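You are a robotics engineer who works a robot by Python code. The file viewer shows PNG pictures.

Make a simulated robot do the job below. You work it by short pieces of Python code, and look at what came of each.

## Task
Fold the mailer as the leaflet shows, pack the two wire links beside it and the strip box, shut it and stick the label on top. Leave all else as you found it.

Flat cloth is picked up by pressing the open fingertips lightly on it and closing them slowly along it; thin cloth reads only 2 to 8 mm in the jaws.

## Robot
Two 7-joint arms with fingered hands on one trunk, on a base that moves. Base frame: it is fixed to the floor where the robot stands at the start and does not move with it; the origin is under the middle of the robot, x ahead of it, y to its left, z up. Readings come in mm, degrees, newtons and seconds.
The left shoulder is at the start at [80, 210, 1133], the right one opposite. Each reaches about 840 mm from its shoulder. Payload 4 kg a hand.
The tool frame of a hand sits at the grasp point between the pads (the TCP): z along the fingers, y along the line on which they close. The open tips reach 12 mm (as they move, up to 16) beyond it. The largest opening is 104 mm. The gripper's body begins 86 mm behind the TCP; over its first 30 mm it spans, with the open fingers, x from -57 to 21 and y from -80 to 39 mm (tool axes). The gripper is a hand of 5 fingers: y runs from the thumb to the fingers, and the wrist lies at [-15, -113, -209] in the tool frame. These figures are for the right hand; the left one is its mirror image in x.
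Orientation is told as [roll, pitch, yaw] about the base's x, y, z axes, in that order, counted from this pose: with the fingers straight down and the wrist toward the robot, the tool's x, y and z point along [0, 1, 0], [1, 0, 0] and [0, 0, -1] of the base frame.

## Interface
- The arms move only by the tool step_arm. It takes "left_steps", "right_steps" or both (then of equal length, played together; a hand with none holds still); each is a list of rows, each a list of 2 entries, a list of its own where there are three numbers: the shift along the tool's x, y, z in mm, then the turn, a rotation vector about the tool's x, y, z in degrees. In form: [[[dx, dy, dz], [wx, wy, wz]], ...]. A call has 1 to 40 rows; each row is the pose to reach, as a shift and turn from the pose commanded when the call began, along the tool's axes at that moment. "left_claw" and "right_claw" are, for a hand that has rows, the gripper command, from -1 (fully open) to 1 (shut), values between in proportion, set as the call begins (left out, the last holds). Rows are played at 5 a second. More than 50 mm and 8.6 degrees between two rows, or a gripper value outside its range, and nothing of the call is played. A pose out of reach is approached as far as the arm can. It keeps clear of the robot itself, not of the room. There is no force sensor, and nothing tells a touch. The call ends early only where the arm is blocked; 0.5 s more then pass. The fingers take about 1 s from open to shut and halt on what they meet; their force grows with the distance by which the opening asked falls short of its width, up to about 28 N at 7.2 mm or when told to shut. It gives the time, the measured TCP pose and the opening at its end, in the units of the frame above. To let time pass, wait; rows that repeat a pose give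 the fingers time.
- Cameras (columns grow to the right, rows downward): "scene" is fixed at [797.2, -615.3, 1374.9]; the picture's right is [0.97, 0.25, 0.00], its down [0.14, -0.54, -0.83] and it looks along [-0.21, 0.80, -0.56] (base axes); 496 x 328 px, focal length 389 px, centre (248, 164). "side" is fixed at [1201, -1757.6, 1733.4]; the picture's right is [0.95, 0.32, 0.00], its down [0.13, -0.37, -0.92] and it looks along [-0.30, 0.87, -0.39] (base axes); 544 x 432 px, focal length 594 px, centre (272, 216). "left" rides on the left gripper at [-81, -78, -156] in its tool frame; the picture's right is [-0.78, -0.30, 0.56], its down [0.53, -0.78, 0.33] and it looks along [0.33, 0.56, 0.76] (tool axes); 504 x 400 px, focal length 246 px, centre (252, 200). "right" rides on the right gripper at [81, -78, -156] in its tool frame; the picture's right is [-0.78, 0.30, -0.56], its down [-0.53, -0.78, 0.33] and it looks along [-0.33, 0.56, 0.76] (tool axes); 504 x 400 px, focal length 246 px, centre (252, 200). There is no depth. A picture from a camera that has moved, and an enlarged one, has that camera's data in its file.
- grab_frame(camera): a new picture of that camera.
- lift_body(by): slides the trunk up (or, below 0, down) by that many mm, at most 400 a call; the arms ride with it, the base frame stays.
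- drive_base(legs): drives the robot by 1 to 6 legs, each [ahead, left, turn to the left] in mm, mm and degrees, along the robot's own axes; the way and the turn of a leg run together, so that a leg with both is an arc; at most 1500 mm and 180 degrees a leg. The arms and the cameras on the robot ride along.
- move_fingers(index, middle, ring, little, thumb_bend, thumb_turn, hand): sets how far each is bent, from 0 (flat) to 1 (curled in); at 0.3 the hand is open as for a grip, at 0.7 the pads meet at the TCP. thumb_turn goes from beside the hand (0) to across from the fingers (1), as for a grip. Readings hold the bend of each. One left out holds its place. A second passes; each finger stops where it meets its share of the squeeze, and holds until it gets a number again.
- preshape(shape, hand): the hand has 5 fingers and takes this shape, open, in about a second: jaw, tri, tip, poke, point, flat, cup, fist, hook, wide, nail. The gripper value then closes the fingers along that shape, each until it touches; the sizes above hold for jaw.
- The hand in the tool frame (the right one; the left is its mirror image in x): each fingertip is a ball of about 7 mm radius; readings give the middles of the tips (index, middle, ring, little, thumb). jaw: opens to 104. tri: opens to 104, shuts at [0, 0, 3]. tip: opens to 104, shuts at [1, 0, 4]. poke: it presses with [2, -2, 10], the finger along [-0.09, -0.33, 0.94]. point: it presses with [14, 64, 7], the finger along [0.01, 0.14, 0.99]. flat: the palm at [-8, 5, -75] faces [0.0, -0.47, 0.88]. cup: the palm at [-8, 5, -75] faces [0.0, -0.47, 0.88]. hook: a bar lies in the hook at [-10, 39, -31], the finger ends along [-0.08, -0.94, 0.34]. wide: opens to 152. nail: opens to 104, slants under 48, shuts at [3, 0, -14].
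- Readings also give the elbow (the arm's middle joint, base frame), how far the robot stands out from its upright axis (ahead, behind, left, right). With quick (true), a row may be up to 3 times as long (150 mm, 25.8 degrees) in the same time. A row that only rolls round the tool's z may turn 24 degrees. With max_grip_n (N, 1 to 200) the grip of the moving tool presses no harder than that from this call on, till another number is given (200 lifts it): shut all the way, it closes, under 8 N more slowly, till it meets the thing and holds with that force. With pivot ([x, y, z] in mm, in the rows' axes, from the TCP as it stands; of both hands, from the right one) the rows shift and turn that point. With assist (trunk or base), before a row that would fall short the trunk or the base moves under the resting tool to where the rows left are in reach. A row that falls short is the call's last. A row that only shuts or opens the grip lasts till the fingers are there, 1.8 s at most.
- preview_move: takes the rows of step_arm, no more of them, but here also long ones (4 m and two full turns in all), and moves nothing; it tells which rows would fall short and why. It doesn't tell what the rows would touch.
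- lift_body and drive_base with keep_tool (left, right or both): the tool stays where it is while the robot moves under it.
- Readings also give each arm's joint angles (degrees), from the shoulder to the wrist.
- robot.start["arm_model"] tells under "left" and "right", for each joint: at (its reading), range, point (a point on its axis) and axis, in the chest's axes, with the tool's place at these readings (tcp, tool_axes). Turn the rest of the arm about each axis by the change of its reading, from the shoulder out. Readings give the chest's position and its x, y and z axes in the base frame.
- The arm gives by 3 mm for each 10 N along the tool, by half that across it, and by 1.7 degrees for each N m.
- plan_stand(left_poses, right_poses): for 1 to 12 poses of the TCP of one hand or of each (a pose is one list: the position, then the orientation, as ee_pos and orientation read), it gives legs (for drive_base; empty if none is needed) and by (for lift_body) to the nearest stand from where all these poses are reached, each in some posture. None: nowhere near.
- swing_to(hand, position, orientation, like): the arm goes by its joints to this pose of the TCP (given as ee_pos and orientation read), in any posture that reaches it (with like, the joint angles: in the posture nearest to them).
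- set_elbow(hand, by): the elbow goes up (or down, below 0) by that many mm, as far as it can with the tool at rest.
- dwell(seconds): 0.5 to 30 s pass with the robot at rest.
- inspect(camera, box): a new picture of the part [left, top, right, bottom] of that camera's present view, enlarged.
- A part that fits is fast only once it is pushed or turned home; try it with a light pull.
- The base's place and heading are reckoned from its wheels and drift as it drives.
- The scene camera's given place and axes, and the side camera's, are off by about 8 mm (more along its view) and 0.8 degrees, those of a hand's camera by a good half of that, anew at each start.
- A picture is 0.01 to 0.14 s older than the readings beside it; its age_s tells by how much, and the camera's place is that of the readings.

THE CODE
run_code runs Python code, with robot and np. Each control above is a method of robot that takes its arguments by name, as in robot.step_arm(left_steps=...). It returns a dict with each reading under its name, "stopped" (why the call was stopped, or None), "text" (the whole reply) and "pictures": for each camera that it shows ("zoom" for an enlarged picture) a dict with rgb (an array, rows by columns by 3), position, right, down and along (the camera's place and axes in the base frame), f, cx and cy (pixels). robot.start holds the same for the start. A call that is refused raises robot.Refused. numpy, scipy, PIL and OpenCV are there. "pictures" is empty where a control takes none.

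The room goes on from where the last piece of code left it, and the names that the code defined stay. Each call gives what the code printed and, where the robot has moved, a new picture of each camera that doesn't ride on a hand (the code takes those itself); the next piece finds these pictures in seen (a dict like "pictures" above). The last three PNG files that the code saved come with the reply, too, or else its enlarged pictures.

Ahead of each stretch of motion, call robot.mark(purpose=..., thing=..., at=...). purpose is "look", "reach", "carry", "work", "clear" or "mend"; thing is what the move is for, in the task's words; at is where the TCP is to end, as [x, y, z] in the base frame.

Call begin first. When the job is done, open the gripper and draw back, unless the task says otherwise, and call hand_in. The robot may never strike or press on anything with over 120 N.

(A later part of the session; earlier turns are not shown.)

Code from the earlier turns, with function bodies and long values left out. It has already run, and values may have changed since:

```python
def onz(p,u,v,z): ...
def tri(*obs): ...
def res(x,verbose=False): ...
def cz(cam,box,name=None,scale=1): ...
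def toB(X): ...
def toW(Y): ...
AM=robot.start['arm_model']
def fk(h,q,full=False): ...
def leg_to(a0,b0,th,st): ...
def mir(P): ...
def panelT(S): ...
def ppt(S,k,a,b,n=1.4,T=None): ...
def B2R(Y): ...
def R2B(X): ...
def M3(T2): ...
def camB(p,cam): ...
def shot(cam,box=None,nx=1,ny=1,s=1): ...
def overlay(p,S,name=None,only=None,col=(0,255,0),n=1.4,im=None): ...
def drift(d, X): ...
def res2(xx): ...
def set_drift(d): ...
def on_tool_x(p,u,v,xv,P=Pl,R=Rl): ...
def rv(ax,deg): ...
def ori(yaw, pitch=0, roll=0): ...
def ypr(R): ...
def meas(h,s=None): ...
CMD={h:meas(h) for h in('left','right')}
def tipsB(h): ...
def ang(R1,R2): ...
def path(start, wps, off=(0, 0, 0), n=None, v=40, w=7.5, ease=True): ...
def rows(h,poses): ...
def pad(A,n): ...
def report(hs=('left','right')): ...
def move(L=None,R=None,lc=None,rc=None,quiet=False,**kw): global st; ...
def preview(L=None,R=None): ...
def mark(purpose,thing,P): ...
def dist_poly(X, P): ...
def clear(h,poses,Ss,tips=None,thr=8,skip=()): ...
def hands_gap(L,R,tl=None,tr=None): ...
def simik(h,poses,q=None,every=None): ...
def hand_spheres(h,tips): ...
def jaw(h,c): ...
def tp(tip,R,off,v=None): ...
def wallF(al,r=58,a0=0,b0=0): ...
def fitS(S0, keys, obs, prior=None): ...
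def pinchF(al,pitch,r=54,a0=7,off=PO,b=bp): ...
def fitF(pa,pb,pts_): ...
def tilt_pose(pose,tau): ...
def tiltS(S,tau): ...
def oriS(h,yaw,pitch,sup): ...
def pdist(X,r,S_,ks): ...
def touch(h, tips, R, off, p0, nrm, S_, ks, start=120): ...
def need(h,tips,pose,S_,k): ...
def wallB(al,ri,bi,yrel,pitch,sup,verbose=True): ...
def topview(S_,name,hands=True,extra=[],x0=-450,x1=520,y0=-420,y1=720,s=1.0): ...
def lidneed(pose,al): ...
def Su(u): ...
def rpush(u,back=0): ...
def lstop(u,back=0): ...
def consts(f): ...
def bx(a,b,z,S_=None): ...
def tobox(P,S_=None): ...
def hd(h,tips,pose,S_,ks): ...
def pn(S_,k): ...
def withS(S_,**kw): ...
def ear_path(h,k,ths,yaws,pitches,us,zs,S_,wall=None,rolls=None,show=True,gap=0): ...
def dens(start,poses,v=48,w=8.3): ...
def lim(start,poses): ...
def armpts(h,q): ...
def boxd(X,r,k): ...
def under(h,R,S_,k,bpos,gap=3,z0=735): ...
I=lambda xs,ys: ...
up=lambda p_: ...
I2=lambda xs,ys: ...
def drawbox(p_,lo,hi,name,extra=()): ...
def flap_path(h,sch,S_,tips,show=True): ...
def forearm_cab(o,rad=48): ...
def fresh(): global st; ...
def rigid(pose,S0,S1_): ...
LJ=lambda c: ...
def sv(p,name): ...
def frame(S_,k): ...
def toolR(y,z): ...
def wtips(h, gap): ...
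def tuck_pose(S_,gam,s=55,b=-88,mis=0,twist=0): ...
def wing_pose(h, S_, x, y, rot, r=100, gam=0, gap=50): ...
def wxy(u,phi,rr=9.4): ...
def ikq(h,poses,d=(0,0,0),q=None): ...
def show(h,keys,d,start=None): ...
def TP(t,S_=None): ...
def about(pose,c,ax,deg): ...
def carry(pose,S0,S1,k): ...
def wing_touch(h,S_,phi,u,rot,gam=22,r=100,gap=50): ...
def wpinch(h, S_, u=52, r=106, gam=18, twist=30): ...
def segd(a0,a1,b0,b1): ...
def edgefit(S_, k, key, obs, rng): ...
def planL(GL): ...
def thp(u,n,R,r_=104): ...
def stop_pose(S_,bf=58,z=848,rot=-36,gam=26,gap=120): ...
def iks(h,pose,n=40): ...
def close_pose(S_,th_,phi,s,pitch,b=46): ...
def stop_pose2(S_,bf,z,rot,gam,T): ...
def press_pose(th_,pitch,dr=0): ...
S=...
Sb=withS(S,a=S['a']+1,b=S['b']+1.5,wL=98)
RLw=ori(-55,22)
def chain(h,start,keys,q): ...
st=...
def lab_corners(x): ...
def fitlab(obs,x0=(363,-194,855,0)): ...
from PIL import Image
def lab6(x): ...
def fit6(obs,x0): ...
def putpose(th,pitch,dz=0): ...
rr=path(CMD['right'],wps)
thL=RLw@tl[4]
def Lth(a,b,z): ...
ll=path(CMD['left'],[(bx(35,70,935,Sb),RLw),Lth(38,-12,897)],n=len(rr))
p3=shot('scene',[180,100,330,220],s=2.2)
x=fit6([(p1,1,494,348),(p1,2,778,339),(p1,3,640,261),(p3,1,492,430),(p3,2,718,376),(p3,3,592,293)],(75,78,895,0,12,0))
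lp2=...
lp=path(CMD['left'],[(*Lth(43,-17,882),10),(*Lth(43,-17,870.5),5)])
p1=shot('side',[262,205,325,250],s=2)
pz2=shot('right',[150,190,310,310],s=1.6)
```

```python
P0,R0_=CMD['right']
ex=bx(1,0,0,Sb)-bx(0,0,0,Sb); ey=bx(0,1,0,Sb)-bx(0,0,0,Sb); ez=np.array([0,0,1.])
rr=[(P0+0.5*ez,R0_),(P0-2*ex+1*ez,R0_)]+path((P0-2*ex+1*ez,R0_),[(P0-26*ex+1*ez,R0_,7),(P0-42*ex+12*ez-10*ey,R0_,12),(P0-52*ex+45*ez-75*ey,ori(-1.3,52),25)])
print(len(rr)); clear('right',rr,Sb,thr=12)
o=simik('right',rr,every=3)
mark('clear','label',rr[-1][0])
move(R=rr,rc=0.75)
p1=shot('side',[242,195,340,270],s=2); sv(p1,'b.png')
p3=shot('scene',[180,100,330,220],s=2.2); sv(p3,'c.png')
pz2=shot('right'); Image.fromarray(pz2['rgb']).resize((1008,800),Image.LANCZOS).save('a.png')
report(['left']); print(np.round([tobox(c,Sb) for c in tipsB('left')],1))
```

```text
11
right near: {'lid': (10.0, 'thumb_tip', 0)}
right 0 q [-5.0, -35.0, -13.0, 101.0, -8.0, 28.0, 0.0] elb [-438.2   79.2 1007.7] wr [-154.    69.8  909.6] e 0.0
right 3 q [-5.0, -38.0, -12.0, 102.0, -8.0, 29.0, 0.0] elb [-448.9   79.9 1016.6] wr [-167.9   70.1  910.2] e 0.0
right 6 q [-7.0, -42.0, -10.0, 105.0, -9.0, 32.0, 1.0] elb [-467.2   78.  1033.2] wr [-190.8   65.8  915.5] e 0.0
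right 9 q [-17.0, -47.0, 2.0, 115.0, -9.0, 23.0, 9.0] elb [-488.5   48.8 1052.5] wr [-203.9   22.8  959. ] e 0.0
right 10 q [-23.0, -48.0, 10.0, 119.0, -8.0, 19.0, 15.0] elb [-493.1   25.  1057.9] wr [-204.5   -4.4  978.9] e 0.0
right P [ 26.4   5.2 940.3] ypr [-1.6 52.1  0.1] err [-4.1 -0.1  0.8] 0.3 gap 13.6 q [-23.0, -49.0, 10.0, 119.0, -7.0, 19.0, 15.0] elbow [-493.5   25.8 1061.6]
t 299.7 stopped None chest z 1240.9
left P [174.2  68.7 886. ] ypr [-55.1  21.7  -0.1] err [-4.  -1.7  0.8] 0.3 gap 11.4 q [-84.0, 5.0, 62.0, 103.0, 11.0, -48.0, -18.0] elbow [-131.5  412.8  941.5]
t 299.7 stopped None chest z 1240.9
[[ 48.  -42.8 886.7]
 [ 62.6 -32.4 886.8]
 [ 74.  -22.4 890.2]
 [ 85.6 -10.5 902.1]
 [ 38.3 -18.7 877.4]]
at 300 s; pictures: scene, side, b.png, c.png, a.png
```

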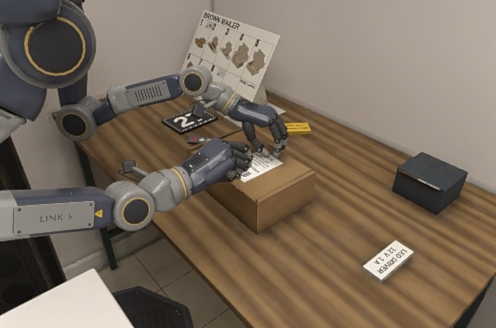

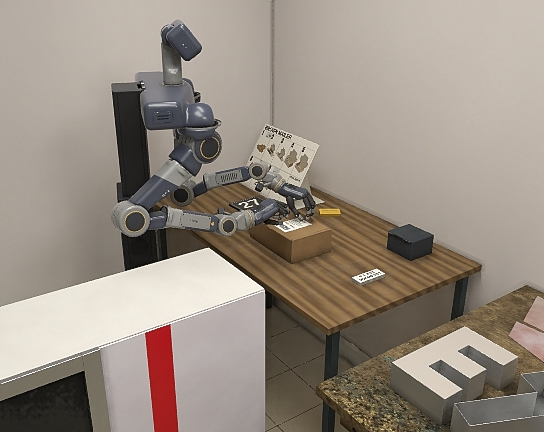

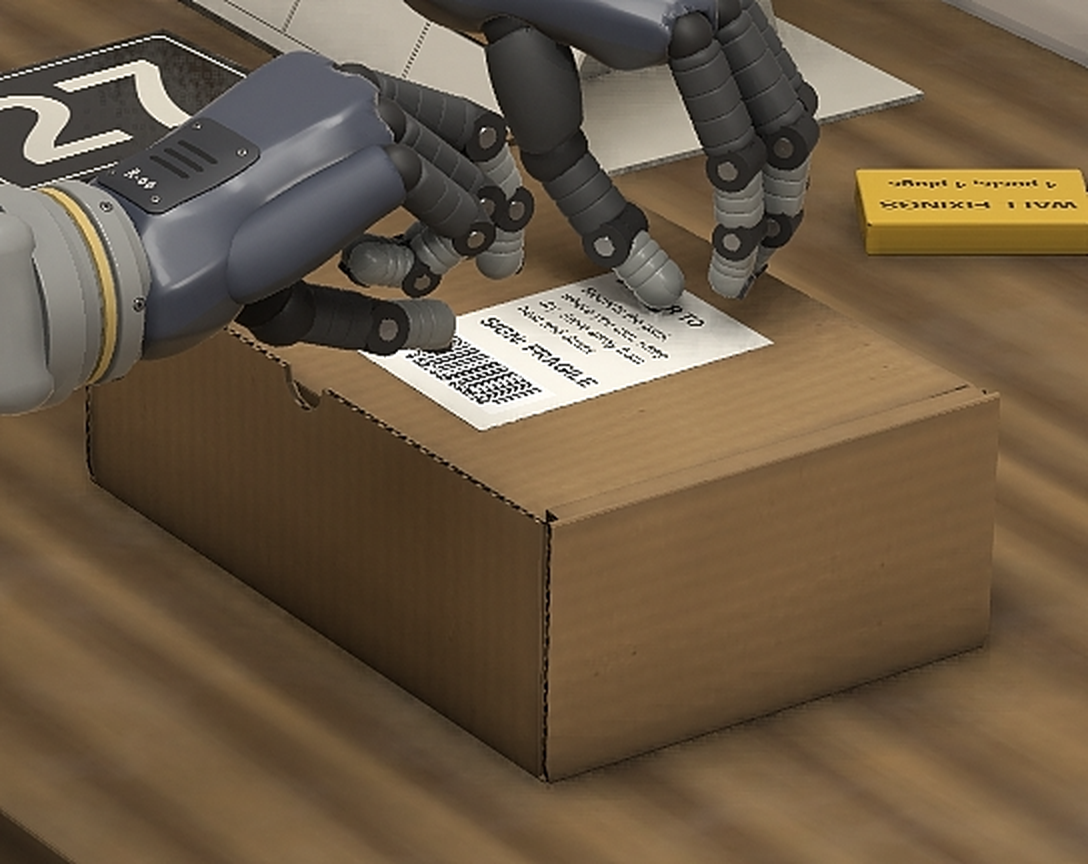

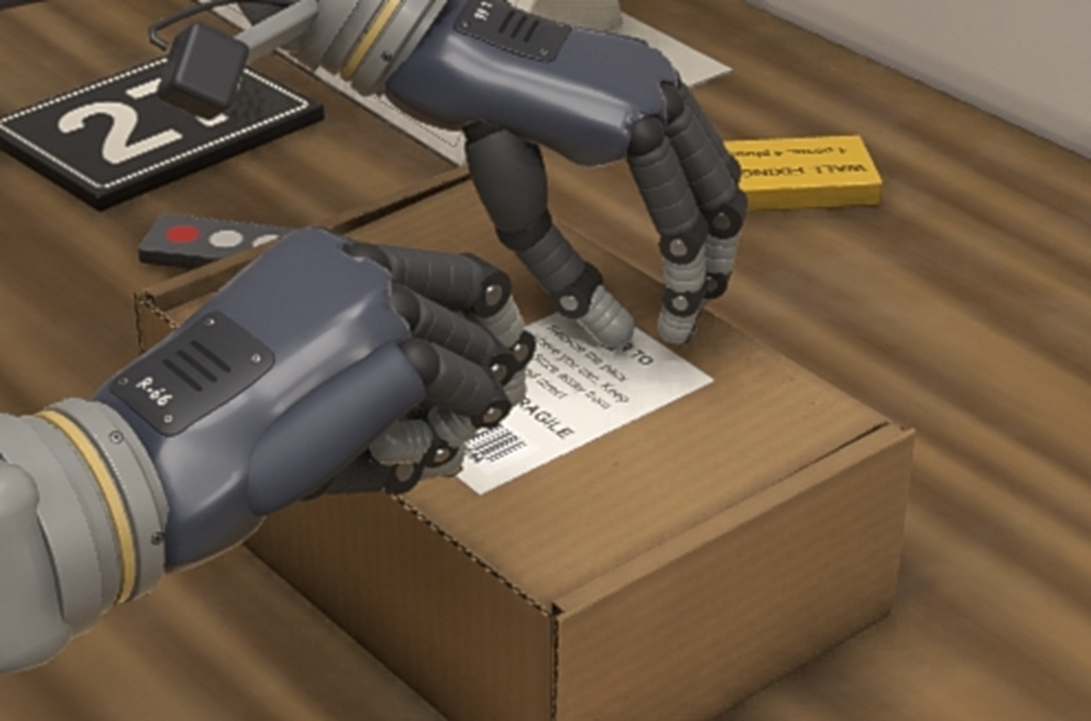

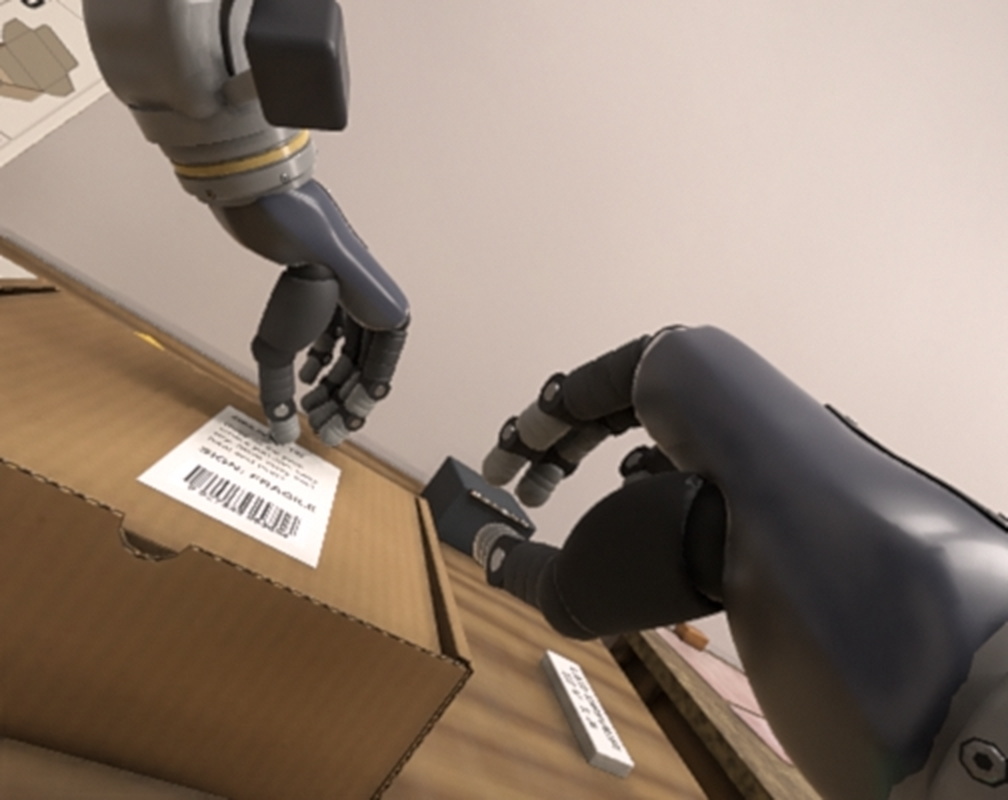

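```python
mark('work','label',Lth(-36,-19,861)[0])
def press(a,b,z,first=False):
    cur=CMD['left']
    if first: rws=path(cur,[(*Lth(a,b,z),4)])
    else:
        c=tobox(cur[0]+thL,Sb)
        rws=path(cur,[(*Lth(c[0]-3,c[1],877),12),(*Lth(a+4,b,878),20),(*Lth(a,b,870),8),(*Lth(a,b,z),5)])
    rws=rws+[rws[-1]]*2
    hands_gap(rws,[CMD['right']])
    ok=move(L=rws); print(np.round(tobox(tipsB('left')[4],Sb),1), 'reach' if 'out of reach' in st['text'] else '')
    return ok
press(43,-17,864.5,first=True)
press(1,-19,862)
p1=shot('side',[242,195,340,270],s=2); sv(p1,'b.png')
pz2=shot('right',[0,150,250,348],s=1.6); sv(pz2,'a.png')
```

```text
hands (94.0, 'cam', 'index', 1)
left P [173.4  69.7 885.9] ypr [-55.  22.   0.] err [-4.7 -0.6  6.7] 0.0 gap 10.6 q [-84.0, 5.0, 61.0, 102.0, 11.0, -47.0, -17.0] elbow [-133.3  418.7  941.1]
t 301.0 stopped None chest z 1241.8
[ 38.7 -20.2 879.2] 
hands (85.2, 'palm', 'index_tip', 5)
left P [132.9  69.5 884.4] ypr [-54.9  22.3   0.2] err [-3.2  0.5  7.7] 0.4 gap 11.3 q [-90.0, -6.0, 54.0, 107.0, 1.0, -44.0, 4.0] elbow [-109.   471.6  945.2]
t 303.1 stopped None chest z 1241.9
[ -0.2 -20.5 878.9]
at 303 s; pictures: scene, side, b.png, a.png
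```

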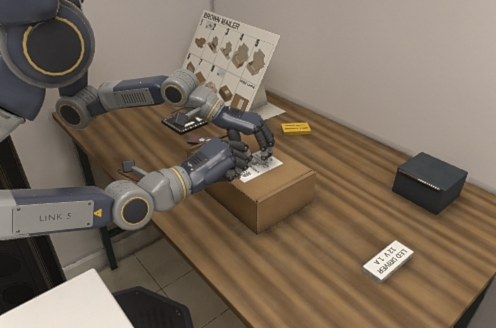

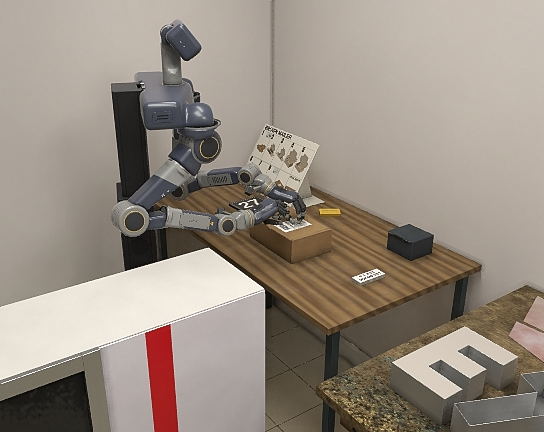

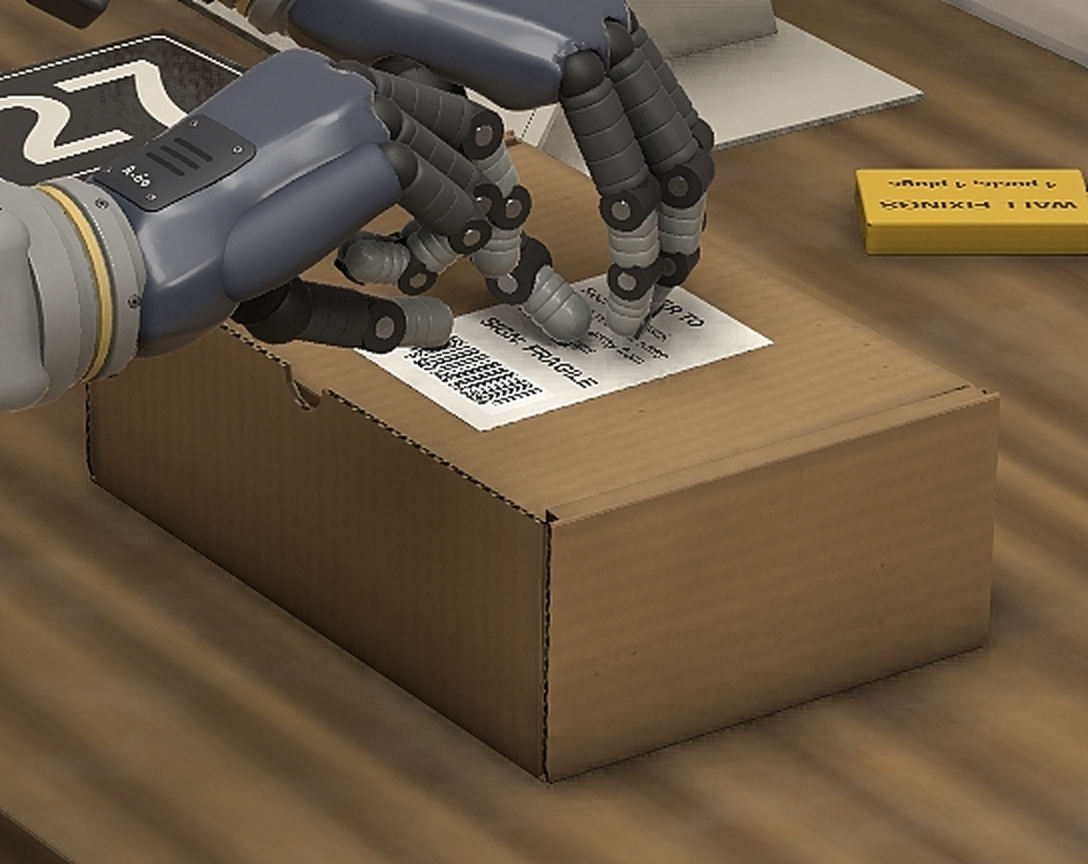

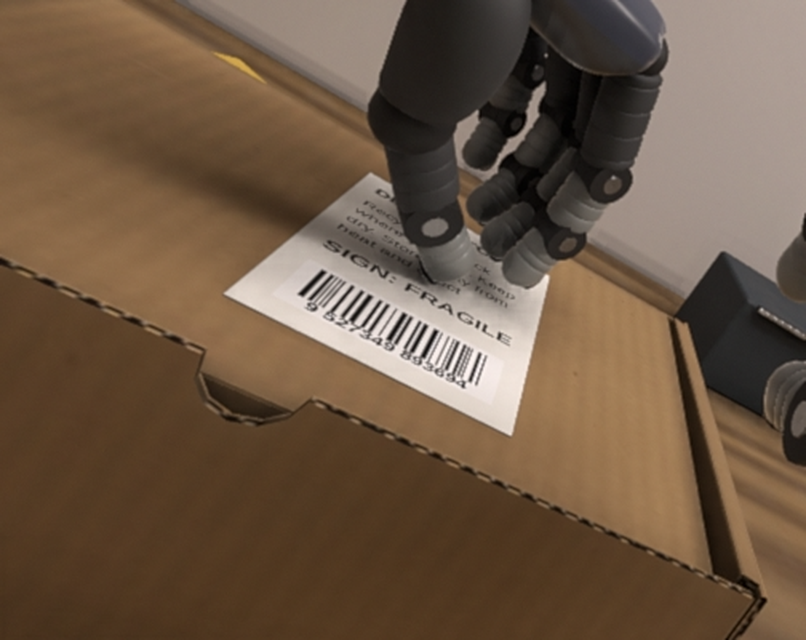

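```python
b0=shot('side',[262,205,325,250],s=2)
rws=path(CMD['left'],[(*Lth(0,-19,868),7),(*Lth(-12,-19,867.7),6)])
move(L=rws); print(np.round(tobox(tipsB('left')[4],Sb),1))
b1=shot('side',[262,205,325,250],s=2)
im=np.stack([b0['rgb'][...,0],b1['rgb'][...,1],b1['rgb'][...,2]],-1)
d=np.abs(b0['rgb'].astype(int)-b1['rgb'].astype(int)).max(-1)
Image.fromarray(np.clip(d*4,0,255).astype('uint8')).save('a.png'); sv(b1,'b.png')
```

```text
left P [119.9  66.7 885.2] ypr [-54.9  22.2   0.2] err [-3.2 -2.6  2.8] 0.3 gap 10.5 q [-91.0, -7.0, 51.0, 108.0, -3.0, -45.0, 9.0] elbow [-108.7  479.7  943.9]
t 304.2 stopped None chest z 1241.2
[-16.8 -20.6 875.8]
at 304 s; pictures: scene, side, a.png, b.png
```

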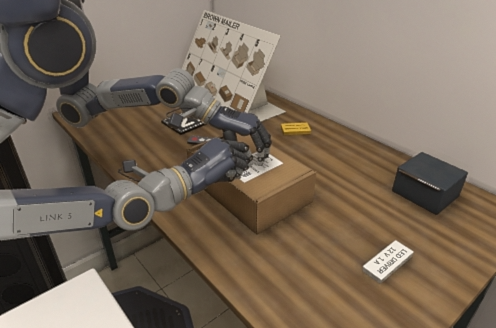

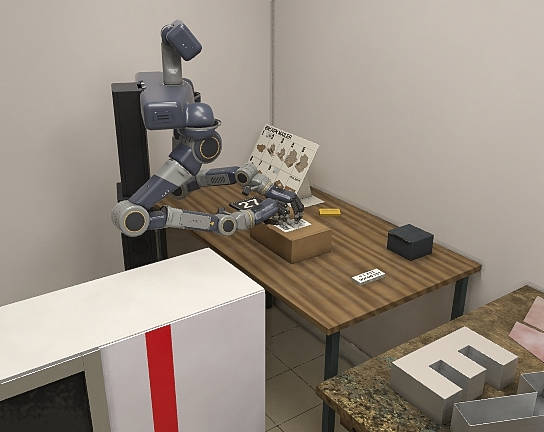

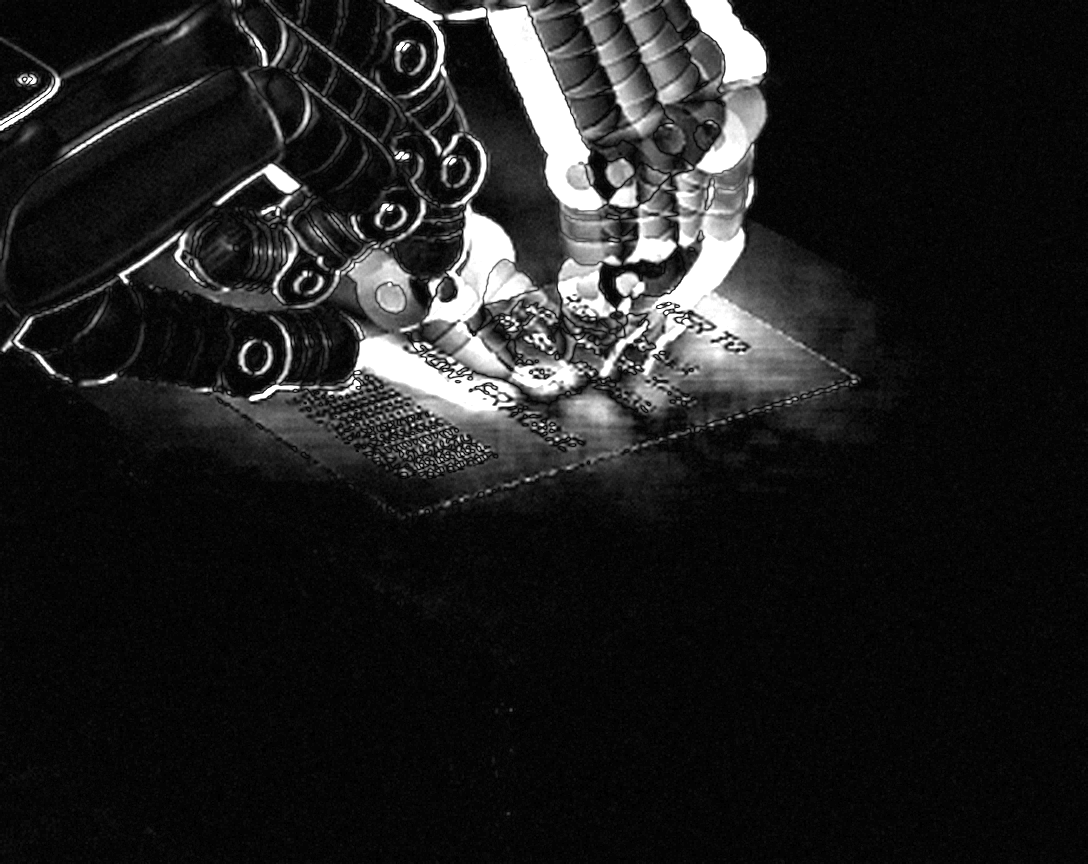

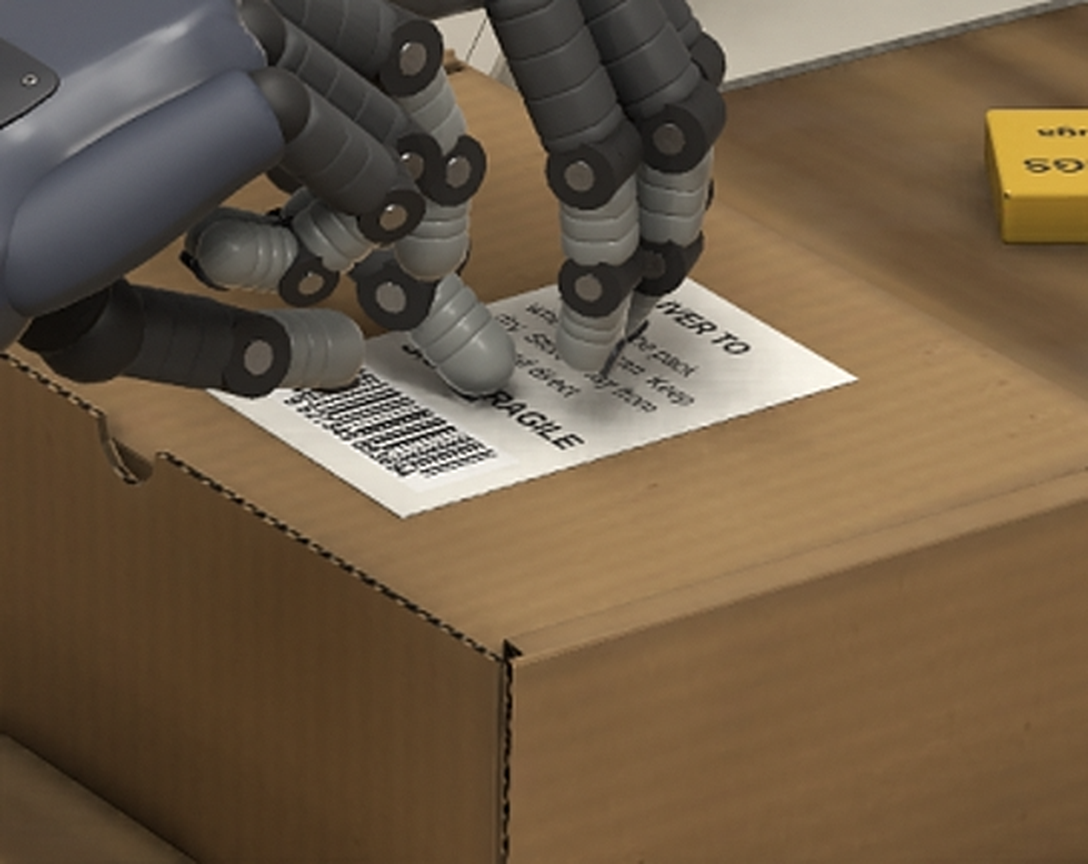

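```python
rws=path(CMD['left'],[(*Lth(-37,-19,867),8),(*Lth(-37,-19,861),4)]); rws+=[rws[-1]]*2
hands_gap(rws,[CMD['right']]); o=simik('left',rws)
move(L=rws); print(np.round(tobox(tipsB('left')[4],Sb),1),'out of reach' in st['text'])
b2=shot('side',[262,205,325,250],s=2); sv(b2,'b.png')
PL=CMD['left'][0]
ll=path(CMD['left'],[(PL+[0,2,22],RLw,12),(PL+[15,50,80],RLw,28),(np.array([130,260,1010.]),ori(-50,25),32)])
rr=path(CMD['right'],[(np.array([35,-50,985.]),ori(-3,46)),(np.array([45,-130,1015.]),ori(-5,40))],n=len(ll))
print(len(ll)); hands_gap(ll,rr)
o=simik('left',ll,every=2); o=simik('right',rr,every=2)
clear('left',ll[2:],Sb,tips=wtips('left',150),thr=20); clear('right',rr,Sb,thr=30)
```

```text
hands (55.9, 'index', 'index_tip', 3)
left 0 q [-91.0, -8.0, 49.0, 108.0, -4.0, -45.0, 12.0] elb [-108.4  486.6  946.3] wr [  18.7  228.6 1033.9] e 0.001
left 1 q [-91.0, -9.0, 47.0, 109.0, -6.0, -45.0, 15.0] elb [-105.2  492.6  947.6] wr [  10.1  228.6 1033.7] e 0.0
left 2 q [-91.0, -10.0, 46.0, 110.0, -7.0, -45.0, 17.0] elb [-103.6  495.7  948.3] wr [   5.5  228.8 1033.4] e 0.0
left 3 q [-91.0, -10.0, 46.0, 109.0, -8.0, -45.0, 17.0] elb [-103.2  496.5  948.5] wr [   5.1  228.7 1031.9] e 0.0
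left 4 q [-91.0, -10.0, 46.0, 109.0, -8.0, -44.0, 18.0] elb [-102.4  498.4  949. ] wr [   5.1  228.8 1027.2] e 0.0
left 5 q [-91.0, -10.0, 46.0, 109.0, -8.0, -44.0, 18.0] elb [-102.4  498.4  949. ] wr [   5.1  228.8 1027.2] e 0.0
left 6 q [-91.0, -10.0, 46.0, 109.0, -8.0, -44.0, 18.0] elb [-102.4  498.4  949. ] wr [   5.1  228.8 1027.2] e 0.0
left P [ 92.9  72.2 882.4] ypr [-55.   22.2   0.2] err [-5.2  2.4  6.7] 0.3 gap 11.7 q [-91.0, -11.0, 44.0, 110.0, -10.0, -45.0, 20.0] elbow [-96.9 501.8 953.2]
t 305.9 stopped None chest z 1241.5
[-41.6 -17.1 875.7] False
10
hands (64.0, 'index', 'index_tip', 0)
left 0 q [-91.0, -10.0, 46.0, 110.0, -7.0, -46.0, 16.0] elb [-105.1  494.7  948.3] wr [   5.1  229.3 1036.8] e 0.0
left 2 q [-90.0, -9.0, 49.0, 116.0, -3.0, -52.0, 11.0] elb [-108.2  489.6  947.2] wr [   8.3  240.2 1068.2] e 0.0
left 4 q [-88.0, -11.0, 54.0, 125.0, 6.0, -59.0, 4.0] elb [-108.7  500.9  949.7] wr [  20.1  280.3 1108.2] e 0.0
left 6 q [-83.0, -20.0, 57.0, 133.0, 14.0, -60.0, 5.0] elb [-105.3  541.2  962.7] wr [  20.5  326.1 1130.9] e 0.0
left 8 q [-74.0, -33.0, 59.0, 139.0, 27.0, -56.0, 5.0] elb [-119.1  603.5  996.4] wr [  19.6  383.5 1147.2] e 0.0
left 9 q [-68.0, -43.0, 61.0, 141.0, 37.0, -50.0, 2.0] elb [-140.5  639.  1027.4] wr [  18.5  416.2 1151.7] e 0.001
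right 0 q [-27.0, -49.0, 14.0, 122.0, -7.0, 14.0, 17.0] elb [-495.8   12.6 1058.5] wr [-202.9  -14.1  996. ] e 0.0
right 2 q [-34.0, -51.0, 23.0, 127.0, -5.0, 6.0, 22.0] elb [-496.5  -16.1 1065.2] wr [-198.8  -35.2 1027.7] e 0.0
right 4 q [-43.0, -53.0, 34.0, 129.0, -1.0, -0.0, 27.0] elb [-493.5  -50.9 1075. ] wr [-193.7  -58.4 1053.9] e 0.0
right 6 q [-51.0, -57.0, 45.0, 130.0, 5.0, -4.0, 32.0] elb [-488.   -87.4 1091. ] wr [-187.8  -83.7 1075.7] e 0.0
right 8 q [-59.0, -63.0, 54.0, 129.0, 11.0, -7.0, 37.0] elb [-480.5 -122.7 1114.3] wr [-180.8 -111.1 1094.5] e 0.0
right 9 q [-62.0, -66.0, 58.0, 128.0, 14.0, -7.0, 38.0] elb [-476.2 -138.4 1128. ] wr [-176.9 -125.6 1102.4] e 0.0
left near: {'F': (11.2, 'thumb_tip', 0), 'lid': (6.0, 'thumb_tip', 0), 'tuck': (8.7, 'thumb_tip', 0)}
right near: {}
at 306 s; pictures: scene, side, b.png
```

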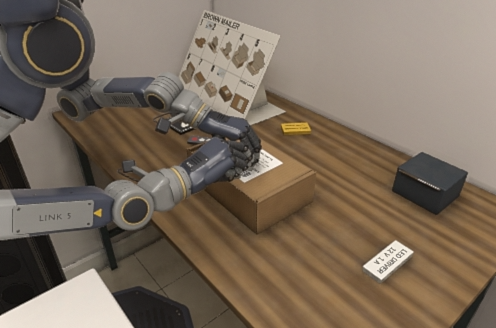

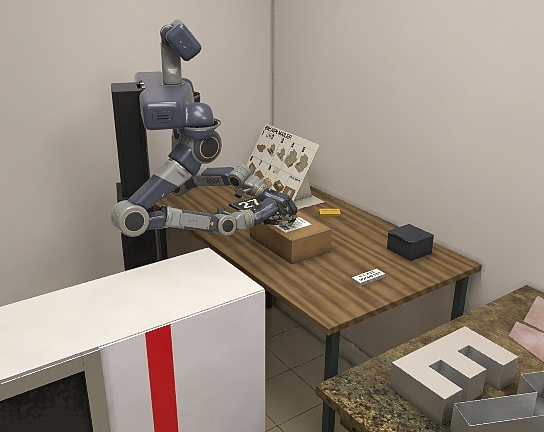

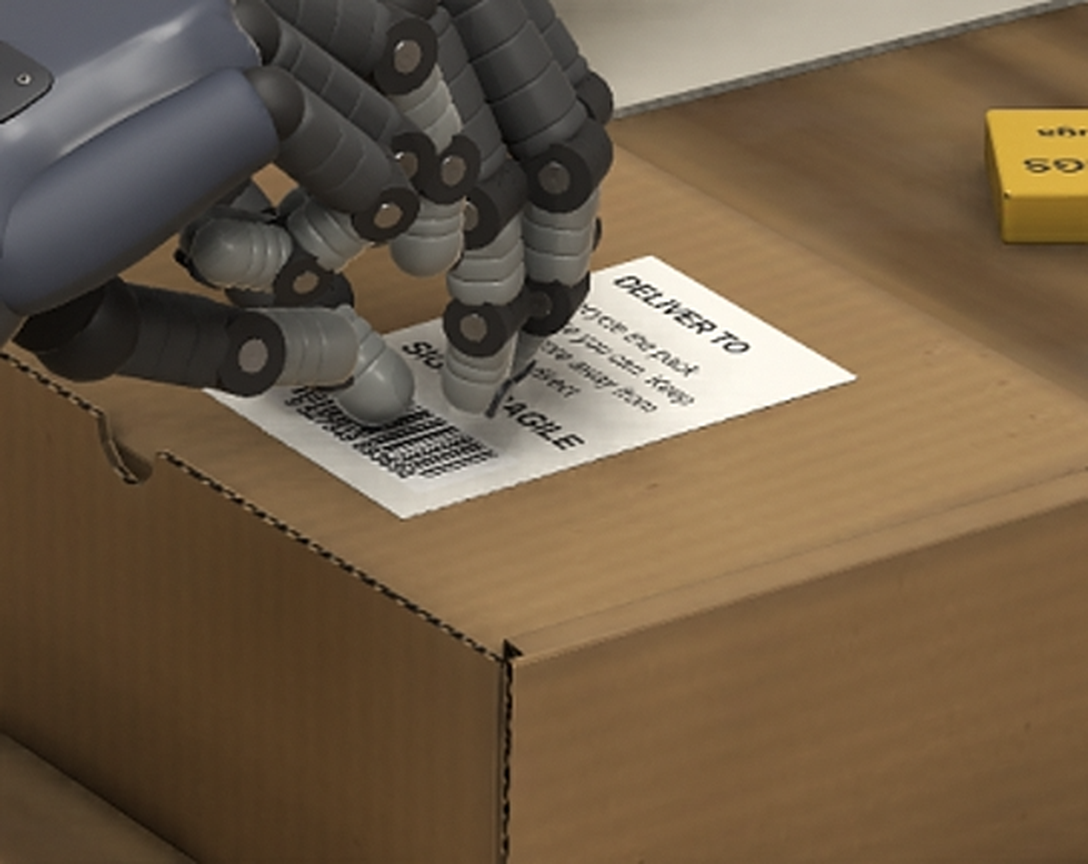

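```python
ll=path(CMD['left'],[(PL+[0,2,22],RLw,12),(PL+[18,45,80],RLw,28),(np.array([150,230,1005.]),ori(-52,24),32)])
rr=path(CMD['right'],[(np.array([35,-50,985.]),ori(-3,46)),(np.array([45,-125,1010.]),ori(-5,42))],n=len(ll))
o=simik('left',ll); print(AM['left']['range'])
mark('clear','mailer',ll[-1][0])
move(L=ll[:3],R=rr[:3],rc=-1,quiet=True)
move(L=ll[3:],R=rr[3:],lc=-1,max_grip_n=200)
print('out of reach' in st['text'])
p1=shot('side',[242,195,340,270],s=2); sv(p1,'b.png')
p3=shot('scene',[180,120,330,240],s=2.2); sv(p3,'c.png')
pL=shot('left'); pR=shot('right')
Image.fromarray(np.hstack([pL['rgb'],pR['rgb']])).resize((1512,600),Image.LANCZOS).save('a.png')
```

```text
left 0 q [-91.0, -10.0, 46.0, 110.0, -7.0, -46.0, 16.0] elb [-105.1  494.6  948.3] wr [   5.1  229.3 1036.9] e 0.0
left 2 q [-90.0, -8.0, 49.0, 116.0, -3.0, -52.0, 11.0] elb [-108.9  488.1  946.9] wr [   9.1  240.6 1070.1] e 0.0
left 4 q [-88.0, -9.0, 56.0, 125.0, 7.0, -60.0, 2.0] elb [-112.4  491.1  947.4] wr [  24.3  279.  1110.9] e 0.0
left 6 q [-83.0, -15.0, 61.0, 131.0, 18.0, -63.0, -2.0] elb [-112.1  517.3  954.1] wr [  34.1  326.7 1134.9] e 0.0
left 8 q [-75.0, -26.0, 69.0, 136.0, 36.0, -62.0, -7.0] elb [-120.5  566.3  974. ] wr [  45.6  388.  1150. ] e 0.0
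[[-107.0, 107.0], [-66.0, 124.0], [-147.0, 147.0], [2.0, 147.0], [-164.0, 164.0], [-115.0, 115.0], [-172.0, 172.0]]
left P [ 149.1  229.2 1007.4] ypr [-52.   24.1   0. ] err [-0.9 -0.8  2.4] 0.1 gap 151.7 q [-74.0, -26.0, 67.0, 137.0, 34.0, -62.0, -6.0] elbow [-119.8  565.6  975.1]
right P [  43.  -125.1 1009.6] ypr [-5.4 42.   0. ] err [-2.  -0.1 -0.4] 0.4 gap 102.4 q [-57.0, -64.0, 54.0, 128.0, 11.0, -4.0, 37.0] elbow [-483.2 -118.  1117.5]
t 308.6 stopped None chest z 1240.4
False
at 309 s; pictures: scene, side, b.png, c.png, a.png
```

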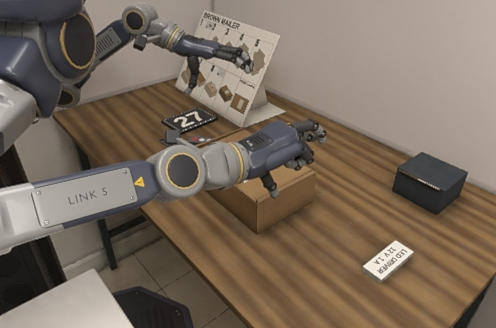

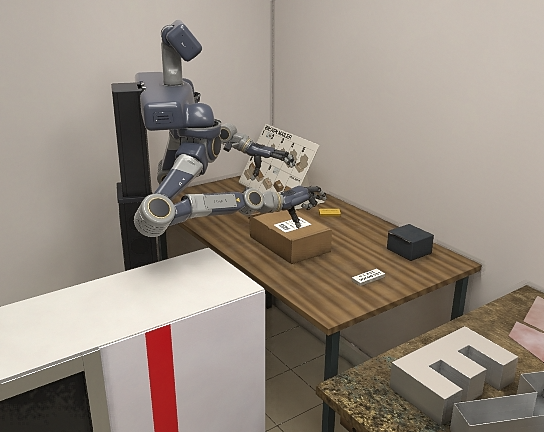

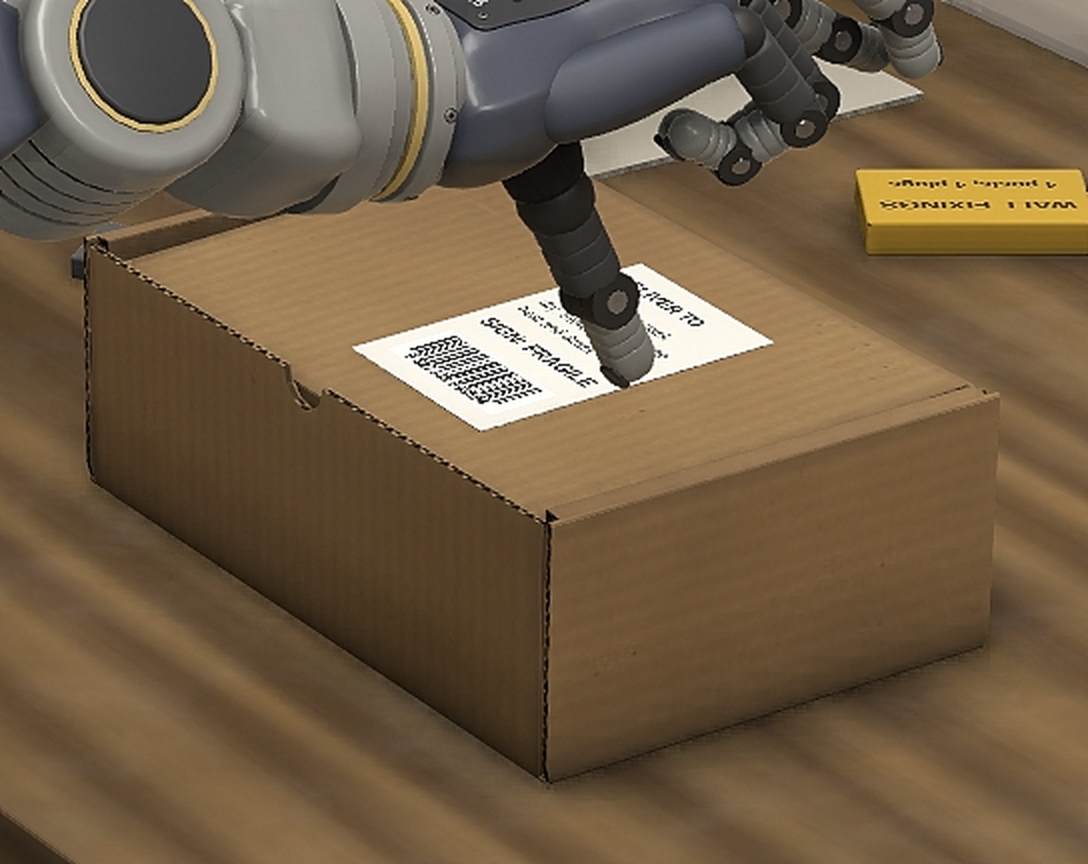

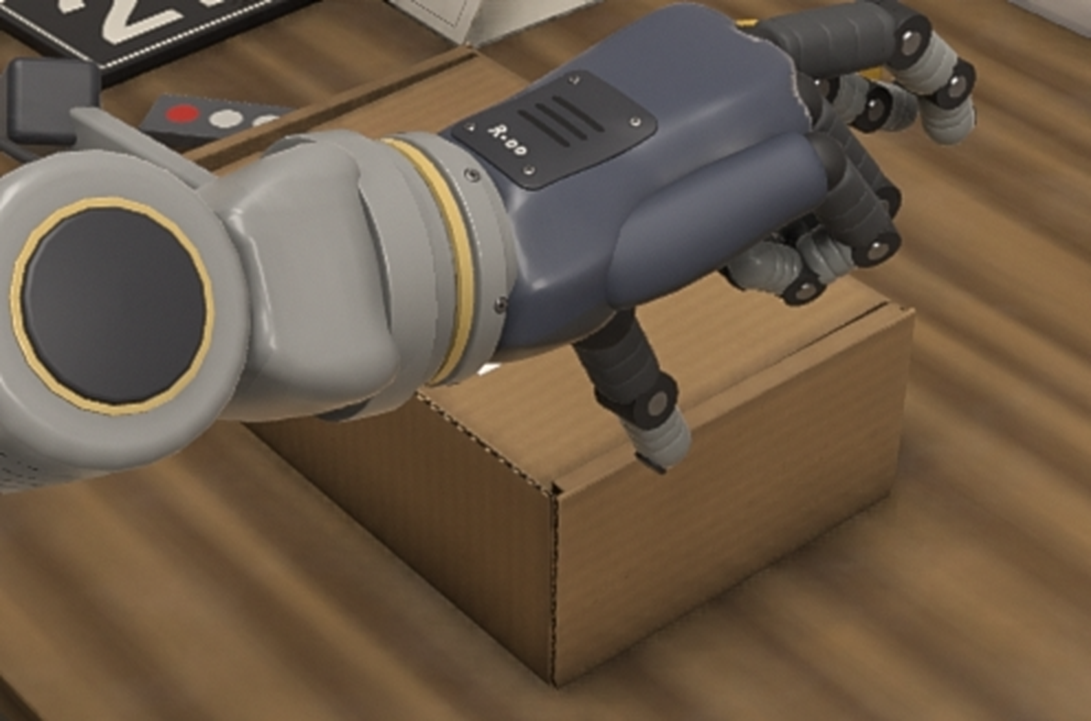

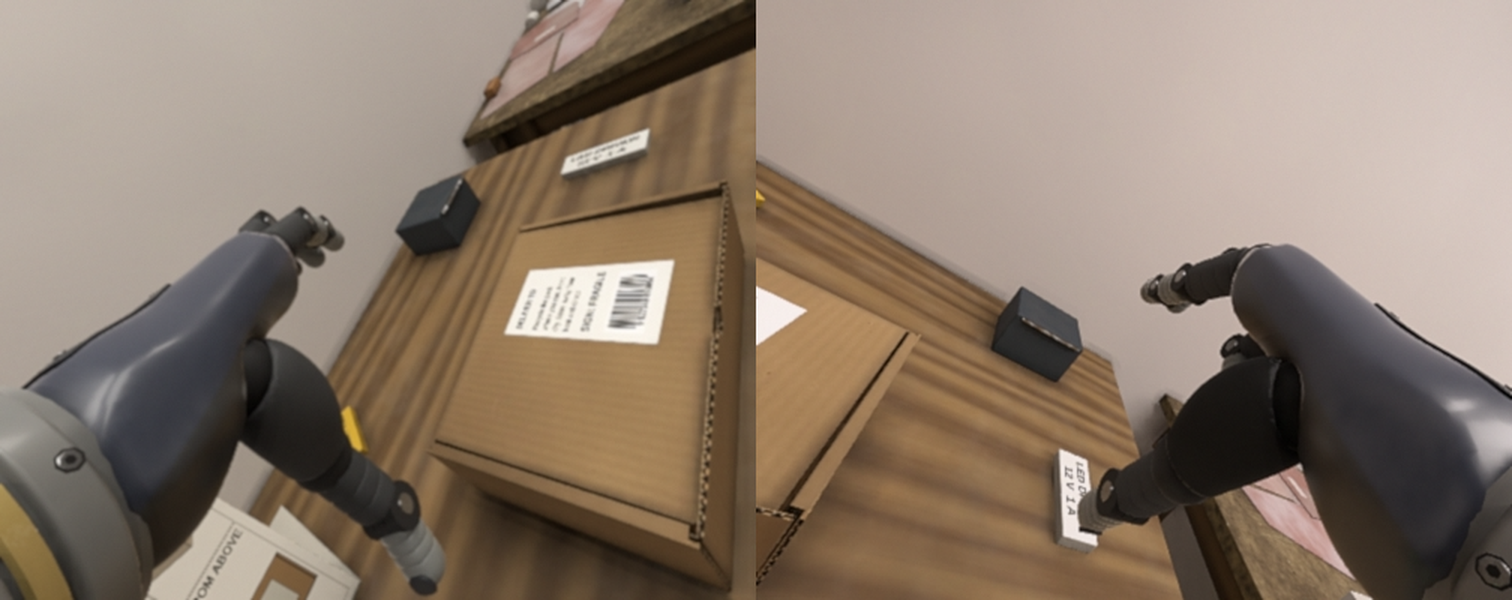

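```python
for cam,name in (('side','a.png'),('scene','b.png')):
    a=robot.start['pictures'][cam]['rgb']; b=robot.grab_frame(camera=cam)['pictures'][cam]['rgb']
    if cam=='side': a=a[90:400,130:544]; b=b[90:400,130:544]
    im=Image.fromarray(np.hstack([a,b])); im.resize((int(im.width*1.8),int(im.height*1.8)),Image.LANCZOS).save(name)
c=[tobox(onz(p1,u_,v_,z_),S) for u_,v_,z_ in ((352,348,867.5),(483,431,867.5),(774,342,870),(641,264,870))]
print(np.round(c,1),np.round(np.mean(c,0),1))
print(np.round([tobox(t,Sb) for t in tipsB('right')]),np.round([tobox(t,Sb) for t in tipsB('left')]))
```

```text
[[-60.2  15.2 867.5]
 [-61.8 -60.9 867.5]
 [ 53.  -61.  870. ]
 [ 55.   14.3 870. ]] [ -3.5 -23.1 868.8]
[[ -39. -219. 1043.]
 [ -37. -238. 1046.]
 [-127. -246. 1046.]
 [-133. -258. 1050.]
 [-125. -221.  969.]] [[  57.   75. 1054.]
 [  70.   84. 1053.]
 [  83.   95. 1057.]
 [  88.  118. 1074.]
 [ -35.  196.  987.]]
at 309 s; pictures: a.png, b.png
```

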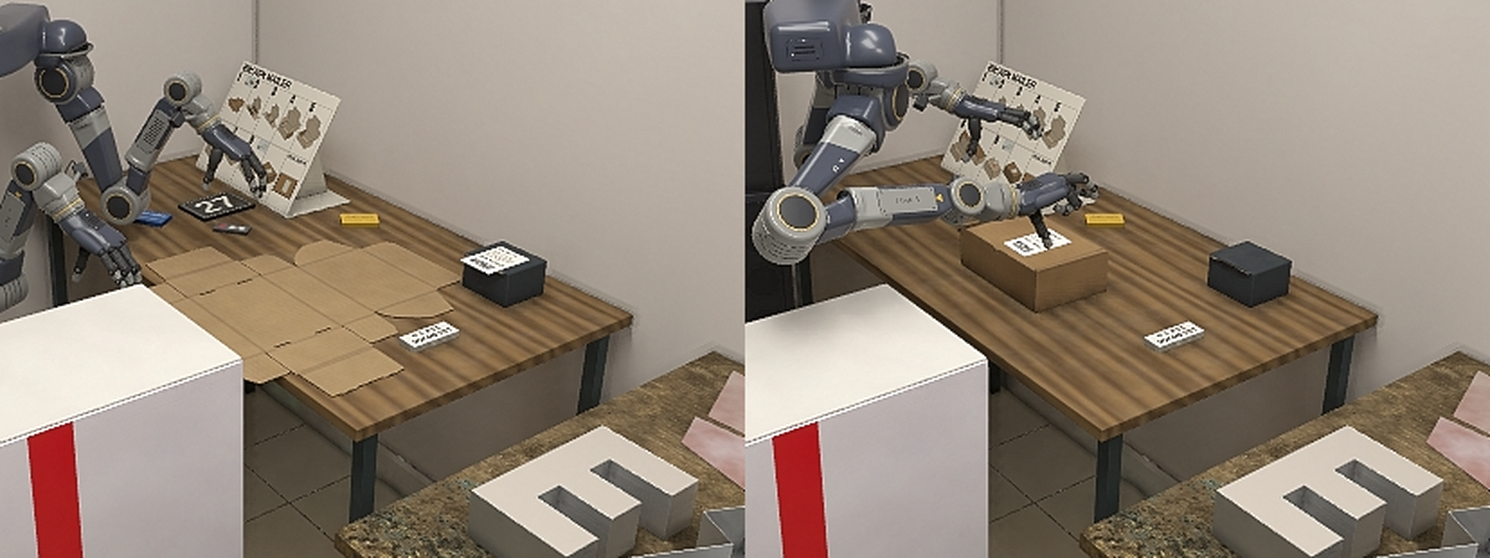

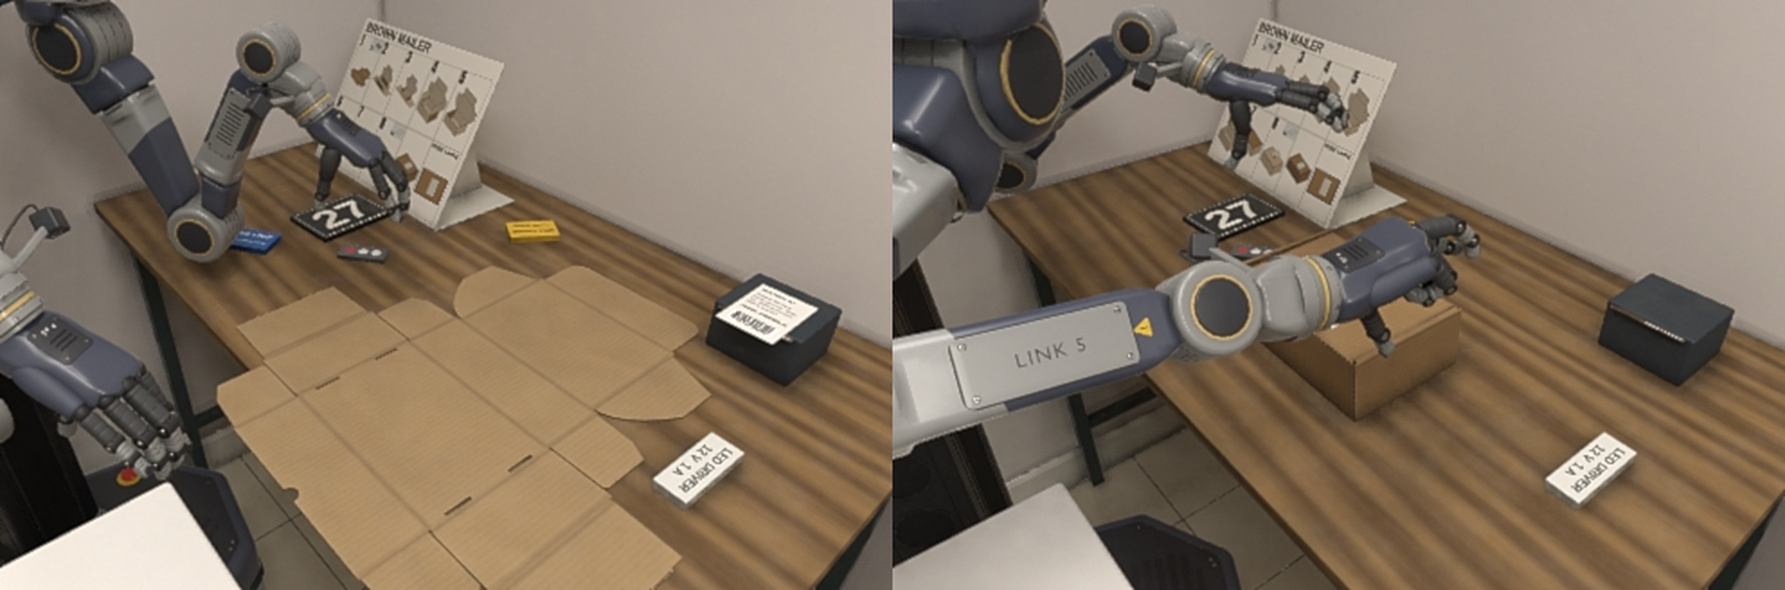

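Request:
hand_in()

```text
Handed in.
```

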